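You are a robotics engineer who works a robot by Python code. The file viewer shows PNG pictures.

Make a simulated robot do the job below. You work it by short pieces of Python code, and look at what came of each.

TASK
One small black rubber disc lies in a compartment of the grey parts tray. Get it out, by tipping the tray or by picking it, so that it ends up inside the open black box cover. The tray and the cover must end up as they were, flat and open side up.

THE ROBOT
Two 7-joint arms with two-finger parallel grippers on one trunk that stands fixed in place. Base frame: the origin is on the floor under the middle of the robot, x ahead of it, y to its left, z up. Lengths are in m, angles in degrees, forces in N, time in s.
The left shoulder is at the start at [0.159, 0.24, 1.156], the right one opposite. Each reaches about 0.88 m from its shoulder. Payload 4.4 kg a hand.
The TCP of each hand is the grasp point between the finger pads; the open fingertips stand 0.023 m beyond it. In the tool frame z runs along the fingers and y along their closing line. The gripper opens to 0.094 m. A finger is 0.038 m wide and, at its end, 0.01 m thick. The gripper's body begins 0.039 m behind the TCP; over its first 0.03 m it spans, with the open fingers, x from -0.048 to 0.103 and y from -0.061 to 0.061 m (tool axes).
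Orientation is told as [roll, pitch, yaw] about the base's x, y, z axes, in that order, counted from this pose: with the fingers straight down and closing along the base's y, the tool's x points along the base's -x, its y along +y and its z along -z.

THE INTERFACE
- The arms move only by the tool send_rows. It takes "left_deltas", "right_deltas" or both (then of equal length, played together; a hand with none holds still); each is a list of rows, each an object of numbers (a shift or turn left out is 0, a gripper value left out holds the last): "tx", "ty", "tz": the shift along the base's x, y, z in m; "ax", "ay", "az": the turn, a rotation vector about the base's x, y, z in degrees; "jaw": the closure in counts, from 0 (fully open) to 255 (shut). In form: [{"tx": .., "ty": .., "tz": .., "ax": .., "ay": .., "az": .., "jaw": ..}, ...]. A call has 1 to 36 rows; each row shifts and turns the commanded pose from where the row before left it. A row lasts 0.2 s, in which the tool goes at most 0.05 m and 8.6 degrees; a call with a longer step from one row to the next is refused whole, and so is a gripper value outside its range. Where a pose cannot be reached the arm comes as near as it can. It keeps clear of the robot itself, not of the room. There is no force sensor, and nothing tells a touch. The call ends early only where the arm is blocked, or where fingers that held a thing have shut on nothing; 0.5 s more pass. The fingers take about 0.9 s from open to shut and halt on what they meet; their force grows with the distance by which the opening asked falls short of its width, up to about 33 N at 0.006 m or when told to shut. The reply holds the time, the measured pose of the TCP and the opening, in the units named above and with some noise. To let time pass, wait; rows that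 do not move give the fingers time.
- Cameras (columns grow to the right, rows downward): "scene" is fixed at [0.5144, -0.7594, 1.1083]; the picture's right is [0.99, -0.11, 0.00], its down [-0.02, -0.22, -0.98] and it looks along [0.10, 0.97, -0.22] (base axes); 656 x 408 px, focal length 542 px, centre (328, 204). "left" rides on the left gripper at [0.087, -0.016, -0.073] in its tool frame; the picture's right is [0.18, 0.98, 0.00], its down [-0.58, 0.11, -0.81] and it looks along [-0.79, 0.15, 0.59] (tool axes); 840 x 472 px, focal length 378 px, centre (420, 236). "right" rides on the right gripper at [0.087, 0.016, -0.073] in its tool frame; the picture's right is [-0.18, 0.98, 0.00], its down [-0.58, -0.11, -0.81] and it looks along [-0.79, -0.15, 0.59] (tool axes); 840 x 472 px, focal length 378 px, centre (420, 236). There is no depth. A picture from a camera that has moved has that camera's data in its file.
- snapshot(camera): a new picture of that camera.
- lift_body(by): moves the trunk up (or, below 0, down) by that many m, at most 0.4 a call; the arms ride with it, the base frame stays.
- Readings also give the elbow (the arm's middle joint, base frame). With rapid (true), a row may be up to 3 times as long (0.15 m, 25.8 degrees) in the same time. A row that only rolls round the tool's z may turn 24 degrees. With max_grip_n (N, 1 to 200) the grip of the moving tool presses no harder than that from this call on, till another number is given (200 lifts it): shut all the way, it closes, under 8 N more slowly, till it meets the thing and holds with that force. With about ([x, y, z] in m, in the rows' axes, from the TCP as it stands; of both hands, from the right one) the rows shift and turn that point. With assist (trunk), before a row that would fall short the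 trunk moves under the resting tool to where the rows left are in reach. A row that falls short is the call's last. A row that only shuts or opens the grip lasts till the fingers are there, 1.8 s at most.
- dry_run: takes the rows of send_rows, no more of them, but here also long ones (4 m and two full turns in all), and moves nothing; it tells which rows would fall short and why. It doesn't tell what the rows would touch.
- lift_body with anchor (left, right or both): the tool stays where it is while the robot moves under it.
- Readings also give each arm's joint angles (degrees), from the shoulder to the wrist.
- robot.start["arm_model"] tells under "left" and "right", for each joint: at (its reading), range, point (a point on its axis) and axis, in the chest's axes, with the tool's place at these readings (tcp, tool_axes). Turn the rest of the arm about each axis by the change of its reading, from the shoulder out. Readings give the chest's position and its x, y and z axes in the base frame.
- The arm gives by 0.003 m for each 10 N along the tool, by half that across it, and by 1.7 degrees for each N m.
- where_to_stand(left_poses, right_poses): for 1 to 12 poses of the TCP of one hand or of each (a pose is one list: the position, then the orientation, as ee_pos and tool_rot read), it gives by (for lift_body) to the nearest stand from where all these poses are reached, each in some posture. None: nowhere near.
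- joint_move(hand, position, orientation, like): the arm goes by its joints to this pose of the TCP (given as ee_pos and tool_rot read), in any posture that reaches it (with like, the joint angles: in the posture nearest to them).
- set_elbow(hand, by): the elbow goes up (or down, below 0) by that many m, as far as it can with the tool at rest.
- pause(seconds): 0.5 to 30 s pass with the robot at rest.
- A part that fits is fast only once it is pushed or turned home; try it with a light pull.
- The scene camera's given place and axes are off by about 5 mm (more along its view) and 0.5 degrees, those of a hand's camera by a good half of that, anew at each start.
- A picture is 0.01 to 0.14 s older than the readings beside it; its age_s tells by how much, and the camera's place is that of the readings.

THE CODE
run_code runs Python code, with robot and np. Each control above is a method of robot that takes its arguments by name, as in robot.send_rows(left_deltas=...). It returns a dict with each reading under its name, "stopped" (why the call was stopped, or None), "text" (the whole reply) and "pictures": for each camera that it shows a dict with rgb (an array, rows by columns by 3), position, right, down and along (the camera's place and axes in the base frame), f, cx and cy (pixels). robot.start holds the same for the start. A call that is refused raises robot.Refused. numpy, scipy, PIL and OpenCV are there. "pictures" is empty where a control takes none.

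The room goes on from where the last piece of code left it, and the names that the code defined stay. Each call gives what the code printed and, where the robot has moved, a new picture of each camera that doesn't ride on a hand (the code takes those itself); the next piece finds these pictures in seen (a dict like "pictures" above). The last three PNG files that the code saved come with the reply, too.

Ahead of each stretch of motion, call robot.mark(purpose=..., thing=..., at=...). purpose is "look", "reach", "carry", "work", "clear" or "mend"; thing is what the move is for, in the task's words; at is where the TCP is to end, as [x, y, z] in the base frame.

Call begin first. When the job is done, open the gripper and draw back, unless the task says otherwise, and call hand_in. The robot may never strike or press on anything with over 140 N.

Request:
begin()

```text
The code runs in /workdir/runs/start0.
time_s: 0.0
left_ee_pos: [0.5273, 0.1636, 1.0549]
left_tool_rot: [0.0, 0.0, -0.2]
left_width: 0.0938
left_joint angles: [74.7, 56.2, -33.8, 126.5, 89.7, -115.0, 80.5]
left_elbow: [0.4466, 0.4711, 1.0717]
right_ee_pos: [0.5211, -0.2746, 1.1254]
right_tool_rot: [0.0, 0.0, 0.0]
right_width: 0.094
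right_joint angles: [75.7, 80.5, -29.7, 125.5, -75.9, 108.2, -114.5]
right_elbow: [0.3601, -0.5592, 1.1719]
trunk travel left (down, up): [-0.162, 0.226]
chest position: [0.114, 0.0004, 1.1554]
chest axes: [[0.9453, -0.0002, -0.3262], [0.0002, 1.0, 0.0], [0.3262, -0.0001, 0.9453]]
at 0 s; pictures: scene
```

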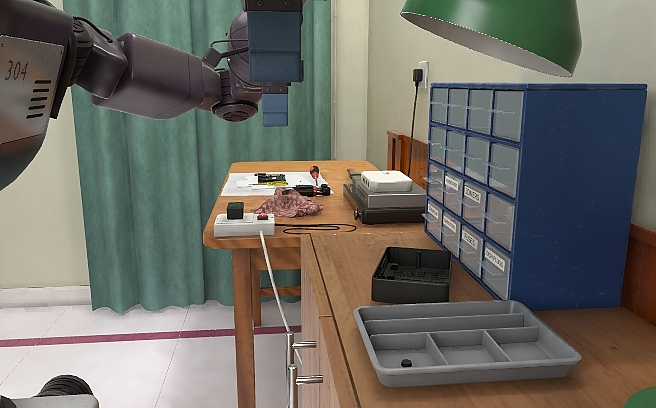

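```python
from PIL import Image
import json
print({k:v for k,v in robot.start.items() if k not in('pictures','text')})
P={}
for c in ['scene','left','right']:
    r=robot.snapshot(camera=c)
    p=r['pictures'][c]; P[c]=p
    print(c,{k:v for k,v in p.items() if k!='rgb'})
    im=Image.fromarray(p['rgb'])
    if c=='scene':
        im=im.crop((330,220,656,408)).resize((326*4,188*4),Image.LANCZOS)
    im.save(c+'.png')
```

```text
{'stopped': None, 'time_s': 0.0, 'left_ee_pos': [0.5273, 0.1636, 1.0549], 'left_tool_rot': [0.0, 0.0, -0.2], 'left_width': 0.0938, 'left_joint angles': [74.7, 56.2, -33.8, 126.5, 89.7, -115.0, 80.5], 'left_elbow': [0.4466, 0.4711, 1.0717], 'right_ee_pos': [0.5211, -0.2746, 1.1254], 'right_tool_rot': [0.0, 0.0, 0.0], 'right_width': 0.094, 'right_joint angles': [75.7, 80.5, -29.7, 125.5, -75.9, 108.2, -114.5], 'right_elbow': [0.3601, -0.5592, 1.1719], 'trunk travel left (down, up)': [-0.162, 0.226], 'chest position': [0.114, 0.0004, 1.1554], 'chest axes': [[0.9453, -0.0002, -0.3262], [0.0002, 1.0, 0.0], [0.3262, -0.0001, 0.9453]], 'arm_model': {'left': {'at': [74.67, 56.16, -33.81, 126.49, 89.72, -114.99, 80.55], 'range': [[-66.0, 170.0], [-23.0, 147.0], [-147.0, 147.0], [2.0, 144.0], [-164.0, 164.0], [-115.0, 115.0], [-172.0, 172.0]], 'point': [[0.02, 0.1708, 0.0], [0.0411, 0.24, 0.0154], [0.1253, 0.3143, 0.0142], [0.3394, 0.468, 0.0289], [0.3693, 0.3742, 0.0885], [0.3697, 0.1641, 0.1937], [0.3877, 0.1641, 0.1417]], 'axis': [[0.0, -0.9553, -0.2955], [0.2643, -0.285, 0.9214], [-0.7498, -0.6616, 0.0104], [0.3569, -0.4177, -0.8356], [-0.002, 0.8941, -0.4478], [-0.9324, -0.1635, -0.3223], [-0.3267, 0.0001, 0.9451]], 'slides': [False, False, False, False, False, False, False], 'tcp': [0.4227, 0.1641, 0.0406], 'tool_axes': [[-0.9451, 0.0007, -0.3267],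 [0.0007, 1.0, 0.0002], [0.3267, -0.0001, -0.9451]]}, 'right': {'at': [75.68, 80.49, -29.68, 125.49, -75.87, 108.23, -114.53], 'range': [[-66.0, 170.0], [-23.0, 147.0], [-147.0, 147.0], [2.0, 144.0], [-164.0, 164.0], [-115.0, 115.0], [-172.0, 172.0]], 'point': [[0.02, -0.1708, 0.0], [0.0412, -0.2399, 0.0157], [0.0901, -0.3395, 0.0334], [0.2246, -0.5582, 0.0949], [0.2776, -0.4776, 0.1576], [0.3413, -0.2746, 0.2573], [0.3593, -0.2746, 0.2053]], 'axis': [[0.0, -0.9553, 0.2955], [-0.2474, -0.2863, -0.9256], [0.4354, -0.8863, 0.1578], [-0.6296, -0.1745, 0.7571], [0.2711, 0.8639, 0.4245], [-0.8598, 0.4156, -0.2966], [0.3261, 0.0, -0.9453]], 'slides': [False, False, False, False, False, False, False], 'tcp': [0.3942, -0.2746, 0.1042], 'tool_axes': [[-0.9453, 0.0005, -0.3261], [0.0005, 1.0, 0.0002], [0.3261, 0.0, -0.9453]]}}}
scene {'position': array([ 0.5144, -0.7594,  1.1083]), 'right': array([ 0.9942, -0.1074,  0.    ]), 'down': array([-0.0236, -0.2182, -0.9756]), 'along': array([ 0.1048,  0.97  , -0.2194]), 'f': 542.1, 'cx': 328.0, 'cy': 204.0, 'age_s': 0.103}
left {'position': array([0.4411, 0.1472, 1.1299]), 'right': array([-0.1841,  0.9829, -0.001 ]), 'down': array([0.5815, 0.1097, 0.8061]), 'along': array([ 0.7924,  0.1479, -0.5918]), 'f': 378.2, 'cx': 420.0, 'cy': 236.0, 'age_s': 0.101}
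right {'position': array([ 0.4332, -0.258 ,  1.197 ]), 'right': array([1.858e-01, 9.826e-01, 8.000e-04]), 'down': array([ 0.5803, -0.1104,  0.807 ]), 'along': array([ 0.793 , -0.1495, -0.5906]), 'f': 378.2, 'cx': 420.0, 'cy': 236.0, 'age_s': 0.107}
at 0 s; pictures: scene.png, left.png, right.png
```

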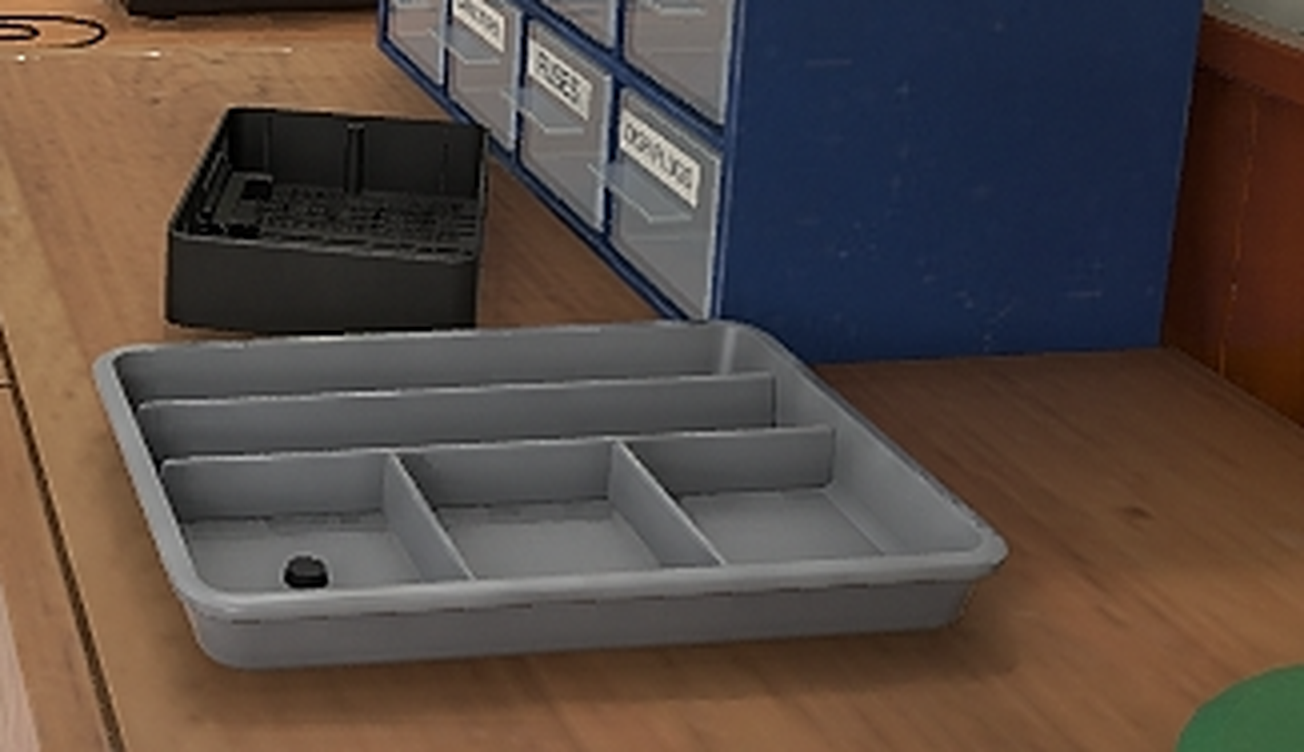

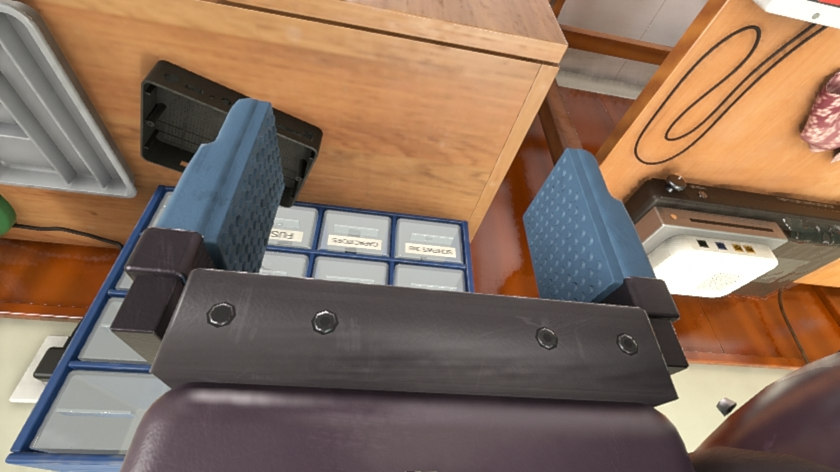

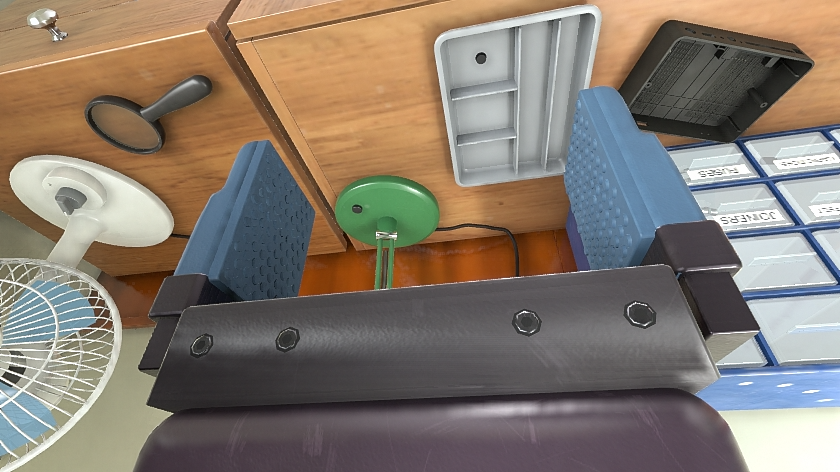

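```python
def crop(p,box,s,name):
    im=Image.fromarray(p['rgb']).crop(box); im=im.resize((im.width*s,im.height*s),Image.BICUBIC); im.save(name)
def ray(p,u,v):
    d=np.array(p['along'])+np.array(p['right'])*(u-p['cx'])/p['f']+np.array(p['down'])*(v-p['cy'])/p['f']
    return np.array(p['position']),d/np.linalg.norm(d)
def tri(*obs):
    A=np.zeros((3,3));b=np.zeros(3);rs=[]
    for p,u,v in obs:
        o,d=ray(p,u,v);M=np.eye(3)-np.outer(d,d);A+=M;b+=M@o;rs.append((o,M))
    x=np.linalg.solve(A,b)
    return x.round(4),[round(float(np.linalg.norm(M@(x-o))),4) for o,M in rs]
def onz(p,u,v,z):
    o,d=ray(p,u,v);return (o+d*(z-o[2])/d[2]).round(4)
def proj(p,x):
    d=np.array(x)-p['position'];z=d@p['along'];return np.array([p['cx']+p['f']*(d@p['right'])/z,p['cy']+p['f']*(d@p['down'])/z])
crop(P['right'],(420,0,620,200),5,'a.png')
crop(P['right'],(610,0,830,160),5,'b.png')
crop(P['left'],(0,0,340,230),4,'c.png')
print(tri((P['scene'],406.5,363),(P['right'],481,58)))
```

```text
(array([ 0.6555, -0.2335,  0.8087]), [0.002, 0.002])
at 0 s; pictures: a.png, b.png, c.png
```

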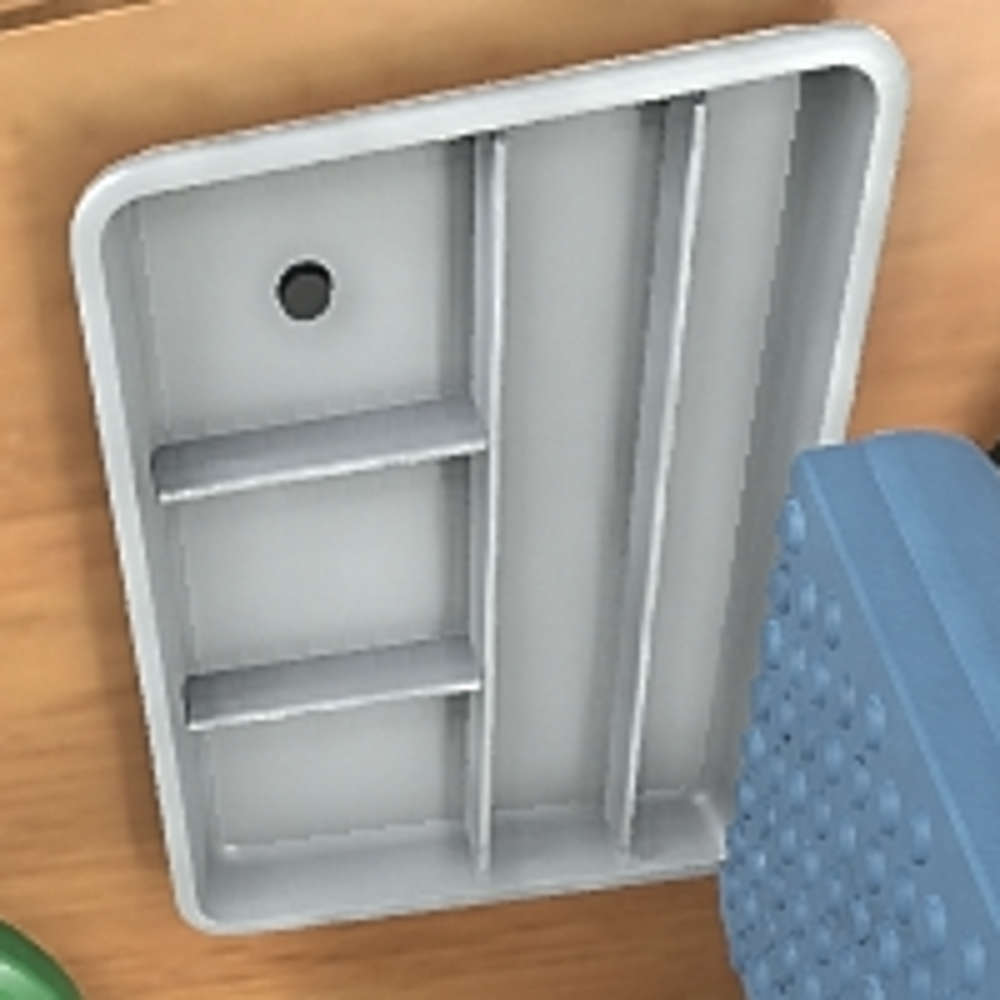

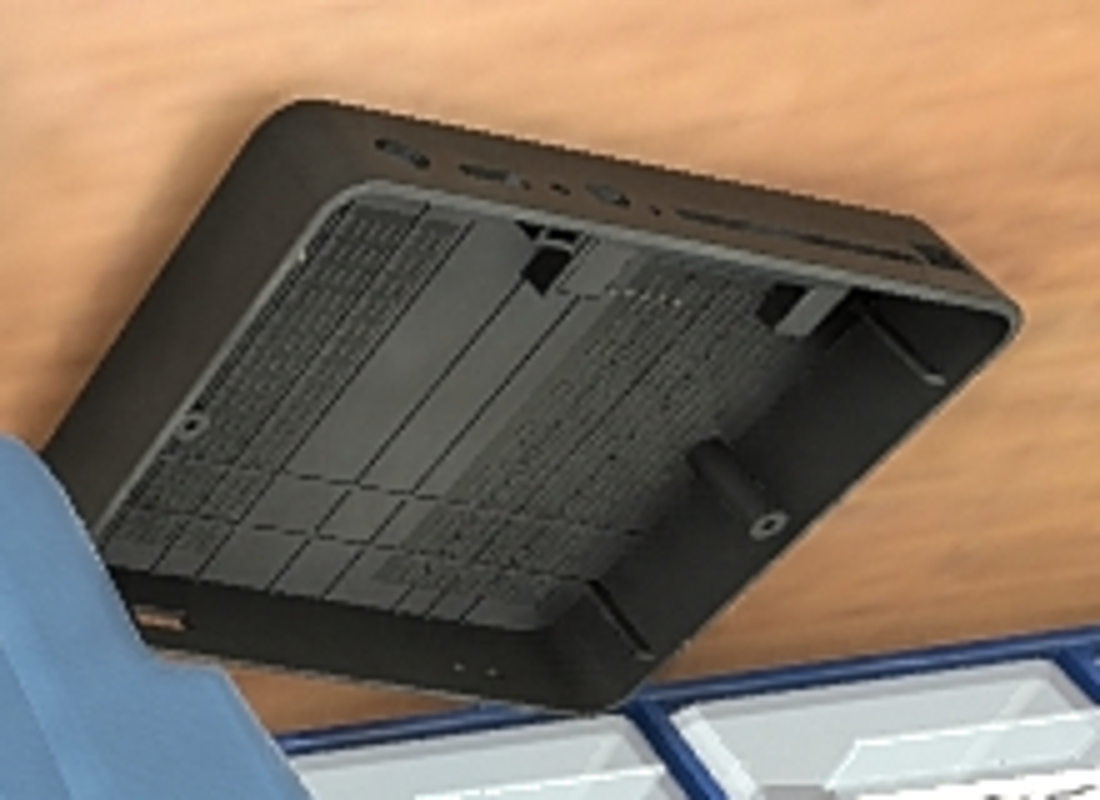

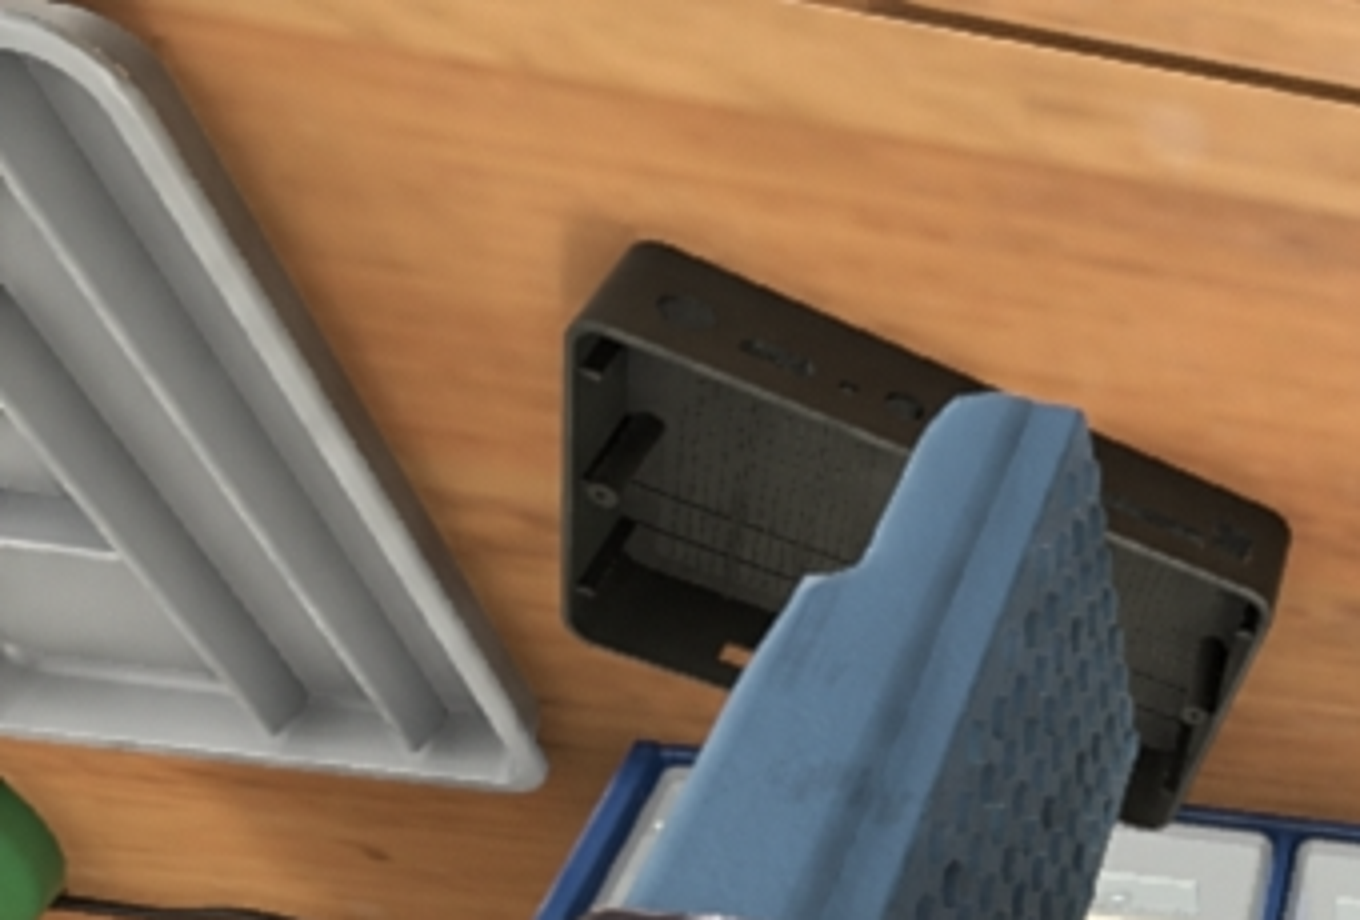

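```python
S=lambda u,v:(P['scene'],330+u/4,220+v/4)
RA=lambda u,v:(P['right'],420+u/5,v/5)
RB=lambda u,v:(P['right'],610+u/5,v/5)
L=lambda u,v:(P['left'],u/4,v/4)
print('disc top',tri(S(306,566),RA(304,294)))
print('div1 T top',tri(S(393,452),RA(487,444)))
print('div2 T top',tri(S(617,440),RA(482,684),L(115,554)))
print('div1 near top',tri(S(470,578),RA(162,498)))
print('long1 front top',tri(S(165,463),RA(500,140)))
print('long2 front top',tri(S(141,405),RA(700,105)))
print('long1 back top',tri(S(833,428),RA(485,872),L(275,735)))
print('long2 back top',tri(S(773,375),RA(624,855),L(415,750)))
print('div1 T floor',tri(S(385,512),RA(460,398)))
print('cover A top',tri(S(170,232),RB(345,185),L(572,322)))
print('cover B top',tri(S(230,109),RB(1020,312),L(1272,598)))
print('cover C top',tri(S(487,126),RB(610,712),L(1165,828)))
print('cover D top',tri(S(477,258),L(568,632)))
print('cover A bot',tri(S(168,322),RB(292,100),L(642,240)))
print('post1',tri(RB(190,425),L(601,493)))
print('post2',tri(RB(768,524),L(1195,714),S(355,126)))
print('cabinet near bottom', tri((P['scene'],510,306),L(640,745)))
print('cabinet near top', tri((P['scene'],527,85),(P['left'],10,460)))
for z in (0.80,0.81):
    print(z,onz(*RA(277,292),z),onz(*RA(332,292),z), 'lamp base',onz(P['right'],387,208,z))
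crop(P['scene'],(380,340,440,385),16,'a.png')
crop(P['scene'],(0,0,656,408),2,'b.png')
```

```text
disc top (array([ 0.6553, -0.2338,  0.8106]), [0.002, 0.002])
div1 T top (array([ 0.6895, -0.1973,  0.8243]), [0.0024, 0.0024])
div2 T top (array([ 0.758 , -0.1963,  0.8238]), [0.0019, 0.0036, 0.0018])
div1 near top (array([ 0.6891, -0.2688,  0.8243]), [0.002, 0.002])
long1 front top (array([ 0.6235, -0.1962,  0.8244]), [0.0017, 0.0017])
long2 front top (array([ 0.6232, -0.1597,  0.8256]), [0.0015, 0.0015])
long1 back top (array([ 0.8254, -0.194 ,  0.8226]), [0.0023, 0.0038, 0.0016])
long2 back top (array([ 0.8246, -0.157 ,  0.8232]), [0.0022, 0.0033, 0.0013])
div1 T floor (array([ 0.6873, -0.2009,  0.8078]), [0.0018, 0.0018])
cover A top (array([ 0.6549, -0.0487,  0.8378]), [0.0015, 0.0041, 0.0036])
cover B top (array([0.7064, 0.0926, 0.8373]), [0.0018, 0.0034, 0.0019])
cover C top (array([0.8042, 0.0592, 0.8366]), [0.0028, 0.0033, 0.0007])
cover D top (array([ 0.7534, -0.0833,  0.8381]), [0.0008, 0.0008])
cover A bot (array([ 0.655 , -0.0471,  0.8044]), [0.0007, 0.0035, 0.0038])
post1 (array([ 0.7062, -0.0618,  0.8319]), [0.0029, 0.0029])
post2 (array([0.7535, 0.0707, 0.8353]), [0.0034, 0.0019, 0.0017])
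cabinet near bottom (array([ 0.8318, -0.1031,  0.81  ]), [0.0027, 0.0027])
cabinet near top (array([ 0.8328, -0.1027,  1.1008]), [0.004, 0.004])
0.8 [ 0.6575 -0.239   0.8   ] [ 0.6597 -0.2273  0.8   ] lamp base [ 0.8811 -0.3966  0.8   ]
0.81 [ 0.6518 -0.2395  0.81  ] [ 0.654  -0.2281  0.81  ] lamp base [ 0.8698 -0.3931  0.81  ]
at 0 s; pictures: a.png, b.png
```

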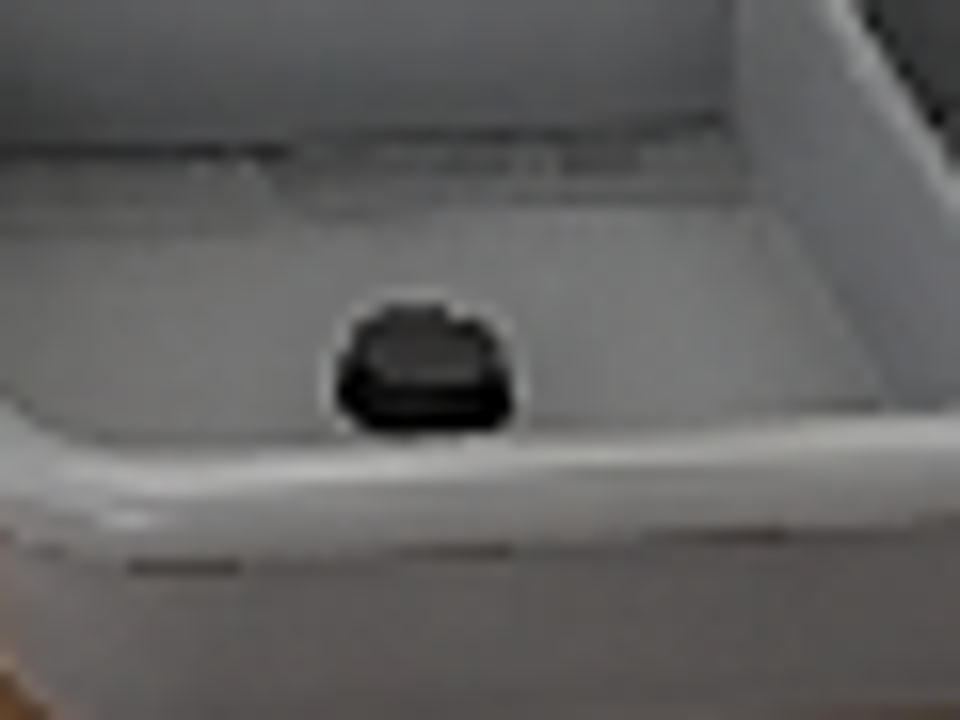

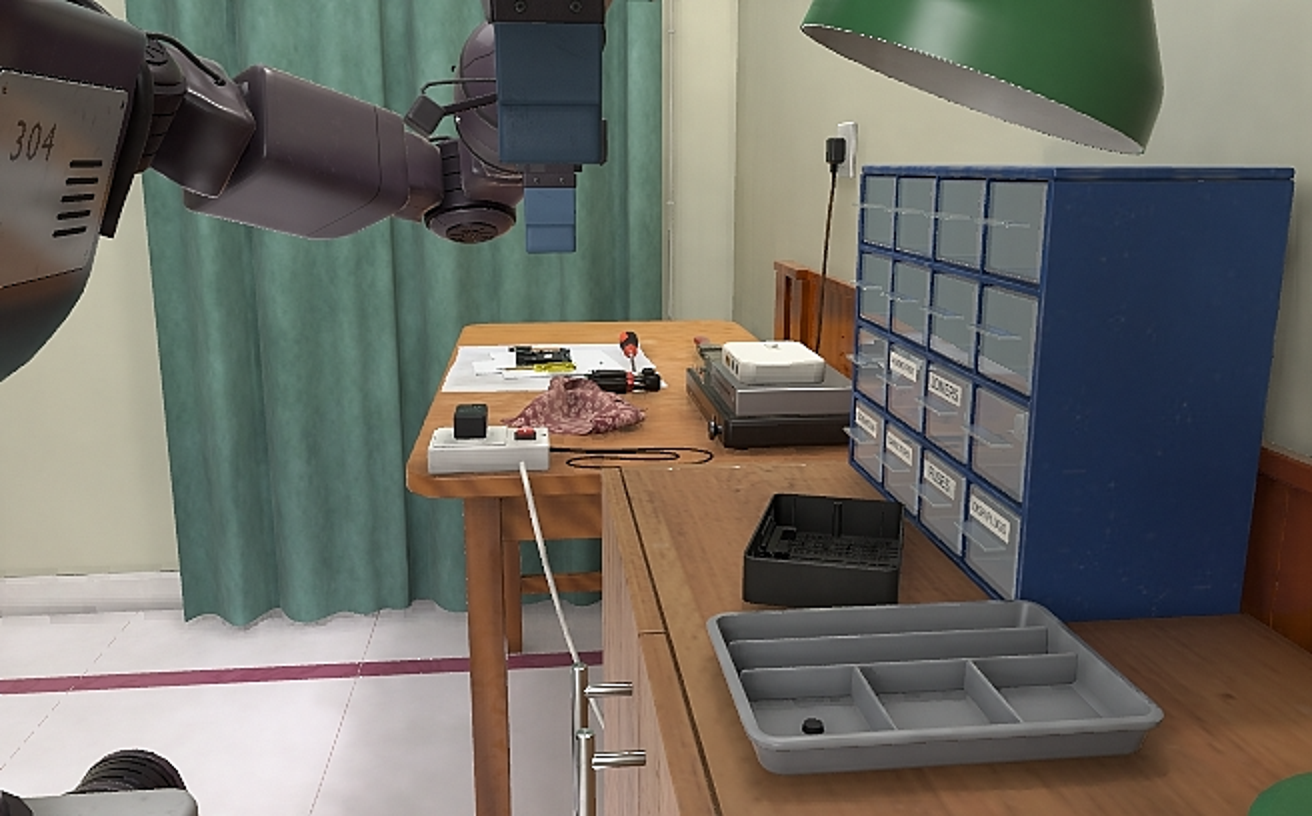

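```python
from scipy.spatial.transform import Rotation as Rot
from PIL import ImageDraw
for dist in (0.42,0.46,0.52):
    print(dist,[(ray(P['scene'],u,v)[0]+ray(P['scene'],u,v)[1]*dist).round(3) for u,v in((401,14),(487,45),(572,76))])
print('fan base',onz(P['right'],90,200,0.81))
def bez(pts,n,ease=True):
    pts=np.array(pts,float)
    ts=np.linspace(0,1,400);c=[]
    for t in ts:
        q=pts.copy()
        while len(q)>1:q=q[:-1]*(1-t)+q[1:]*t
        c.append(q[0])
    c=np.array(c);s=np.r_[0,np.cumsum(np.linalg.norm(np.diff(c,axis=0),axis=1))];s/=s[-1]
    u=np.linspace(0,1,n+1)
    if ease:u=u*u*(3-2*u)
    return np.array([np.interp(u,s,c[:,i]) for i in range(3)]).T,u
def rows_of(c,u=None,jaw=None,rv=None):
    R=[]
    for i,d in enumerate(np.diff(c,axis=0)):
        r=dict(tx=float(d[0]),ty=float(d[1]),tz=float(d[2]))
        if jaw is not None:r['jaw']=float(round(jaw[0]+(jaw[1]-jaw[0])*min(1,(i+1)/(len(c)-3))))
        if rv is not None:
            k=u[i+1]-u[i];r.update(ax=float(rv[0]*k),ay=float(rv[1]*k),az=float(rv[2]*k))
        R.append(r)
    return R
p0=np.array(robot.start['right_ee_pos'])
hover=np.array([0.654,-0.234,0.868])
c,u=bez([p0,[0.53,-0.25,0.97],[0.58,-0.234,0.90],hover],12)
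print(c.round(3))
rows=rows_of(c,jaw=(0,179))
print(robot.dry_run(right_deltas=rows)['text'])
# finger overlay
R0=np.diag([-1,1,-1.])
def tool2base(r,x,h='right'):
    Rm=Rot.from_euler('xyz',r[h+'_tool_rot'],degrees=True).as_matrix()@R0
    return np.array(r[h+'_ee_pos'])+Rm@np.array(x)
im=Image.fromarray(P['right']['rgb']).resize((1680,944),Image.BICUBIC);d=ImageDraw.Draw(im)
for sx in(-1,1):
    for y in(-.057,-.047,.047,.057):
        q=proj(P['right'],tool2base(robot.start,[sx*.019,y,.023]))*2
        d.ellipse([q[0]-3,q[1]-3,q[0]+3,q[1]+3],fill='red')
im.save('a.png')
im=Image.fromarray(P['scene']['rgb']).crop((200,0,340,140)).resize((980,980),Image.BICUBIC);d=ImageDraw.Draw(im)
for h in('left','right'):
  for sx in(-1,1):
    for y in(-.057,-.047,.047,.057):
        q=(proj(P['scene'],tool2base(robot.start,[sx*.019,y,.023],h))-[200,0])*7
        d.ellipse([q[0]-3,q[1]-3,q[0]+3,q[1]+3],fill='red')
im.save('b.png')
```

```text
0.42 [array([ 0.611, -0.354,  1.156]), array([ 0.671, -0.37 ,  1.134]), array([ 0.723, -0.395,  1.112])]
0.46 [array([ 0.621, -0.315,  1.161]), array([ 0.686, -0.333,  1.137]), array([ 0.743, -0.36 ,  1.113])]
0.52 [array([ 0.635, -0.257,  1.168]), array([ 0.708, -0.278,  1.14 ]), array([ 0.773, -0.308,  1.113])]
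fan base [ 0.7666 -0.8351  0.81  ]
[[ 0.521 -0.275  1.125]
 [ 0.521 -0.274  1.119]
 [ 0.523 -0.271  1.103]
 [ 0.525 -0.267  1.078]
 [ 0.53  -0.262  1.047]
 [ 0.538 -0.256  1.012]
 [ 0.551 -0.25   0.976]
 [ 0.568 -0.244  0.943]
 [ 0.589 -0.239  0.914]
 [ 0.612 -0.236  0.892]
 [ 0.634 -0.234  0.878]
 [ 0.648 -0.234  0.87 ]
 [ 0.654 -0.234  0.868]]
every row is in reach
at 0 s; pictures: scene, a.png, b.png
```

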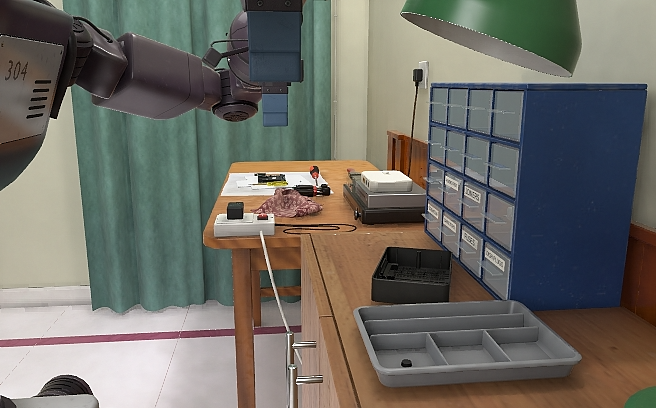

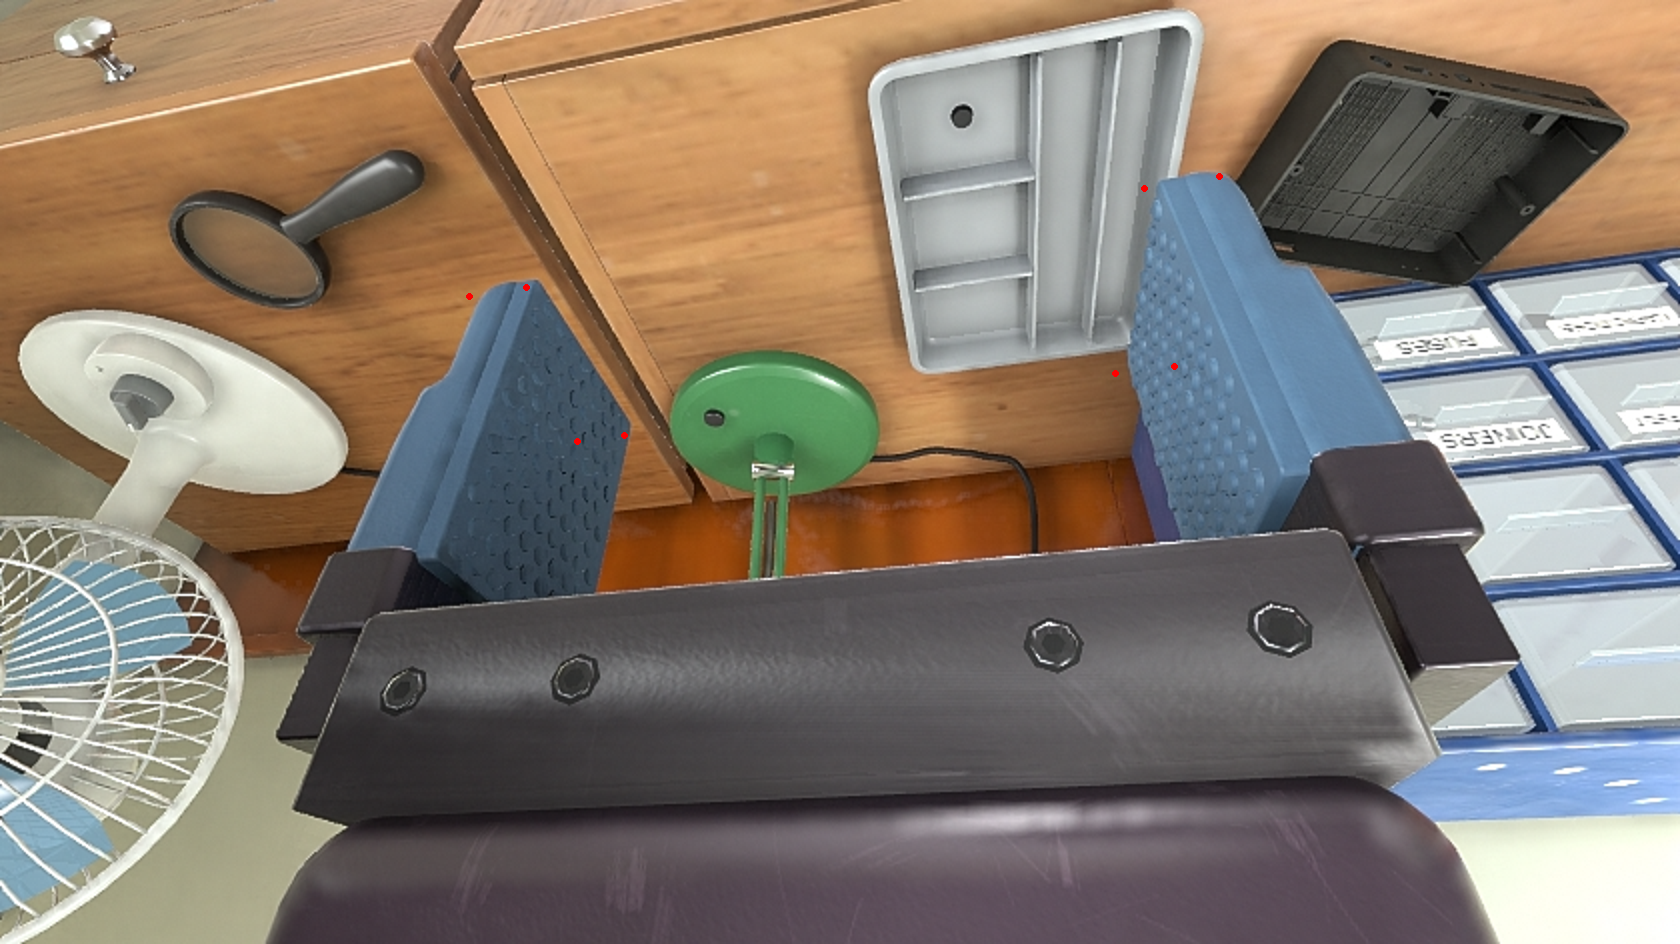

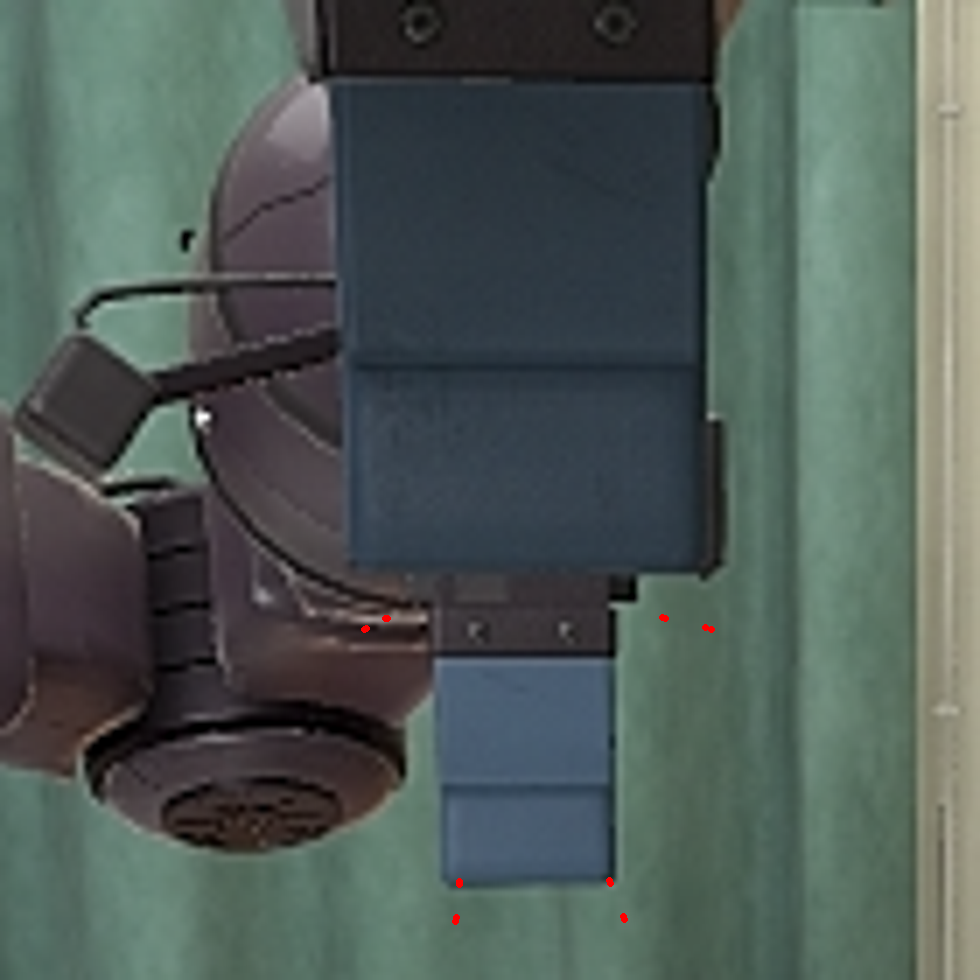

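```python
hover=np.array([0.655,-0.234,0.864])
c,u=bez([p0,[0.53,-0.25,0.97],[0.58,-0.234,0.895],hover],12)
robot.mark(purpose='reach',thing='black rubber disc',at=hover.tolist())
r=robot.send_rows(right_deltas=rows_of(c,jaw=(0,179)))
cmd=hover.copy()
print(r['text'])
def look():
    Q={}
    for cam in('scene','right','left'):
        s=robot.snapshot(camera=cam);Q[cam]=s['pictures'][cam]
    return Q,s
H,hs=look();hr=r
crop(H['right'],(0,0,840,472),2,'a.png')
crop(H['scene'],(350,270,470,390),8,'b.png')
```

```text
time_s: 2.8
left_ee_pos: [0.5273, 0.1637, 1.055]
left_tool_rot: [0.0, -0.1, -0.2]
left_width: 0.0938
left_joint angles: [74.7, 56.2, -33.8, 126.5, 89.8, -115.0, 80.6]
left_elbow: [0.4466, 0.4711, 1.0717]
right_ee_pos: [0.655, -0.2346, 0.864]
right_tool_rot: [0.0, 0.0, -0.1]
right_width: 0.0284
right_joint angles: [68.8, 59.1, -53.6, 99.5, -107.1, 88.3, -128.0]
right_elbow: [0.4183, -0.4864, 1.0465]
right joints allow a turn about the tool's z of: [310.0, -40.0]
trunk travel left (down, up): [-0.162, 0.226]
chest position: [0.1141, 0.0005, 1.1552]
chest axes: [[0.9451, 0.0, -0.3268], [0.0, 1.0, -0.0001], [0.3268, 0.0, 0.9451]]
at 3 s; pictures: scene, a.png, b.png
```

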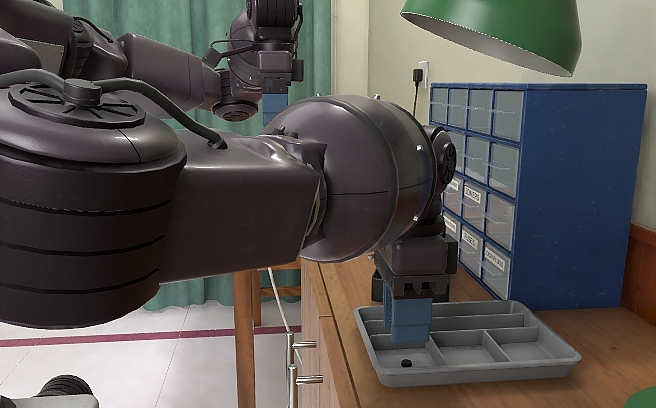

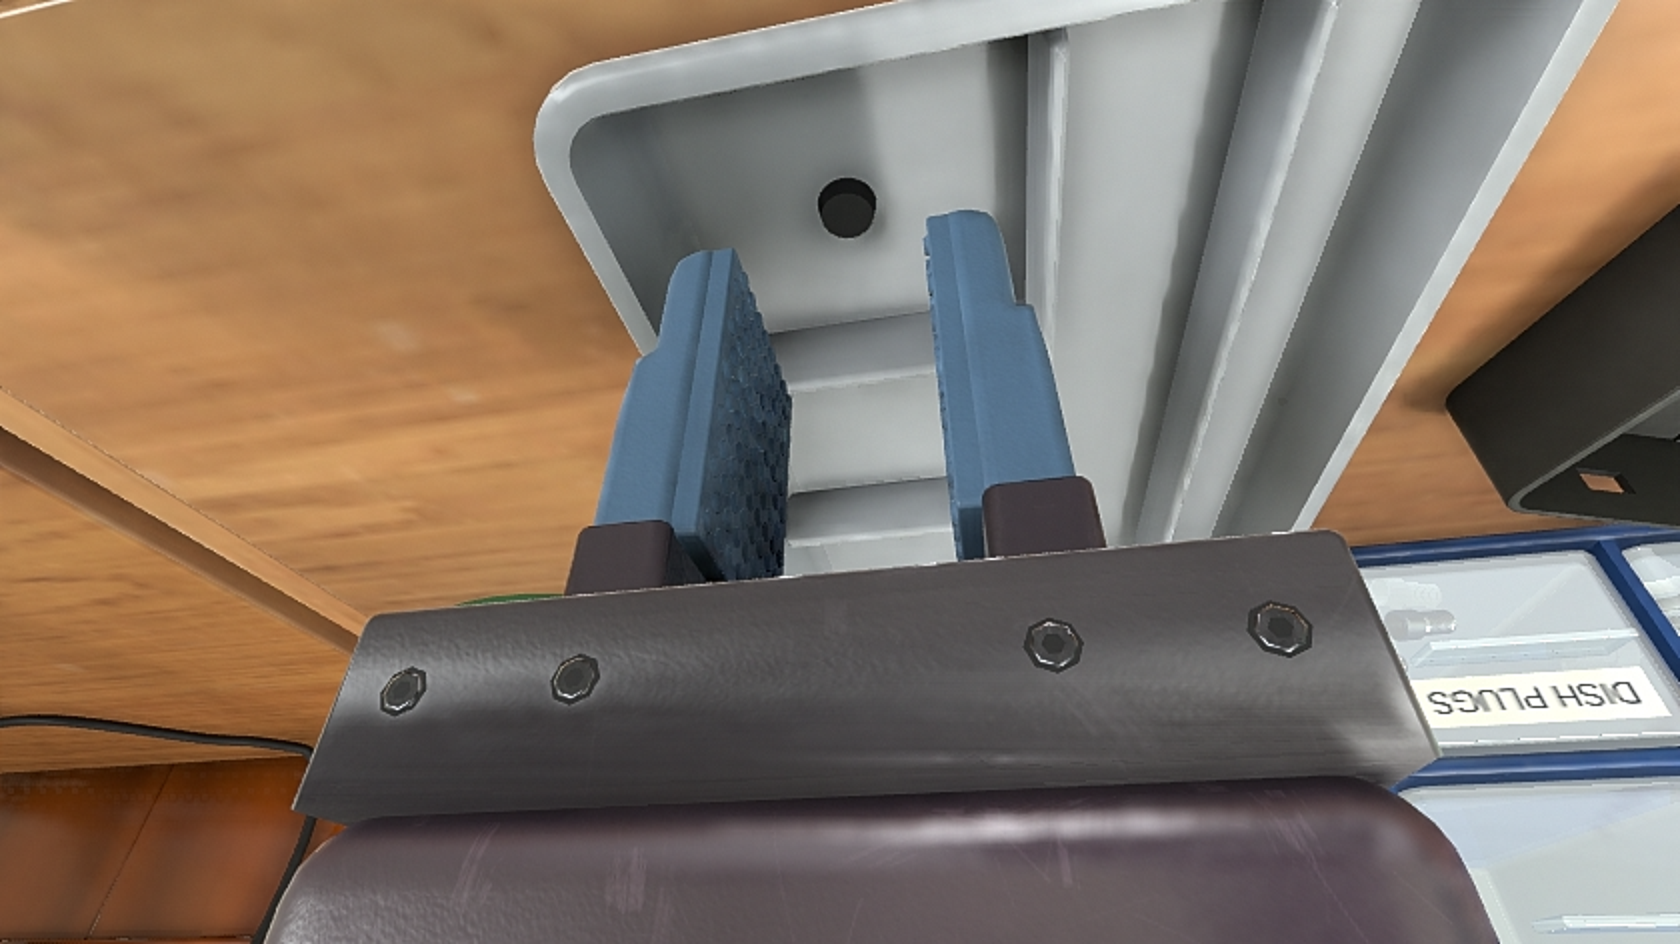

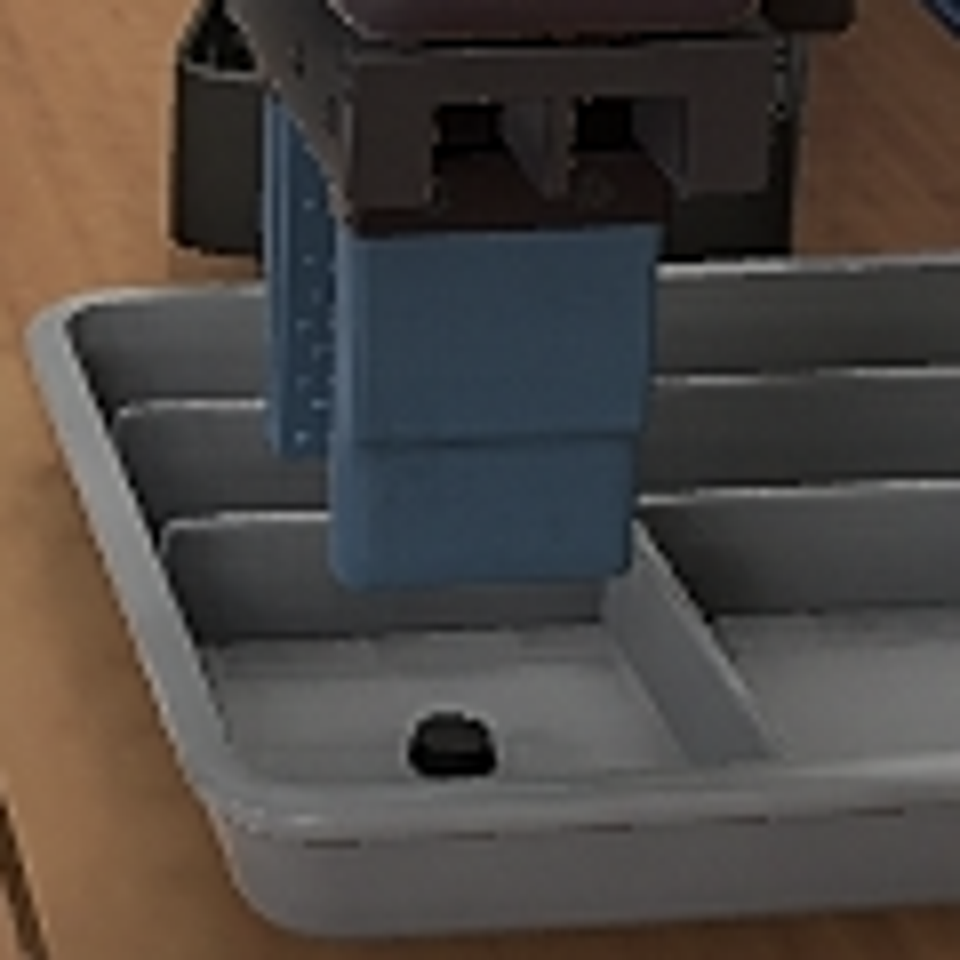

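```python
crop(H['right'],(350,70,510,210),7,'a.png')
crop(P['right'],(466,43,496,73),24,'b.png')
crop(H['right'],(400,80,448,128),16,'c.png')
print(tri((P['right'],480.8,58.8),(H['right'],423.7,107.5)))
print({k:v for k,v in H['right'].items() if k!='rgb'}, hs['right_ee_pos'])
```

```text
(array([ 0.6522, -0.2337,  0.8134]), [0.0008, 0.0008])
Traceback (most recent call last):
  File "code6", line 6, in <module>
    print({k:v for k,v in H['right'].items() if k!='rgb'}, hs['right_ee_pos'])
                                                           ~~^^^^^^^^^^^^^^^^
KeyError: 'right_ee_pos'
at 3 s; pictures: a.png, b.png, c.png
```

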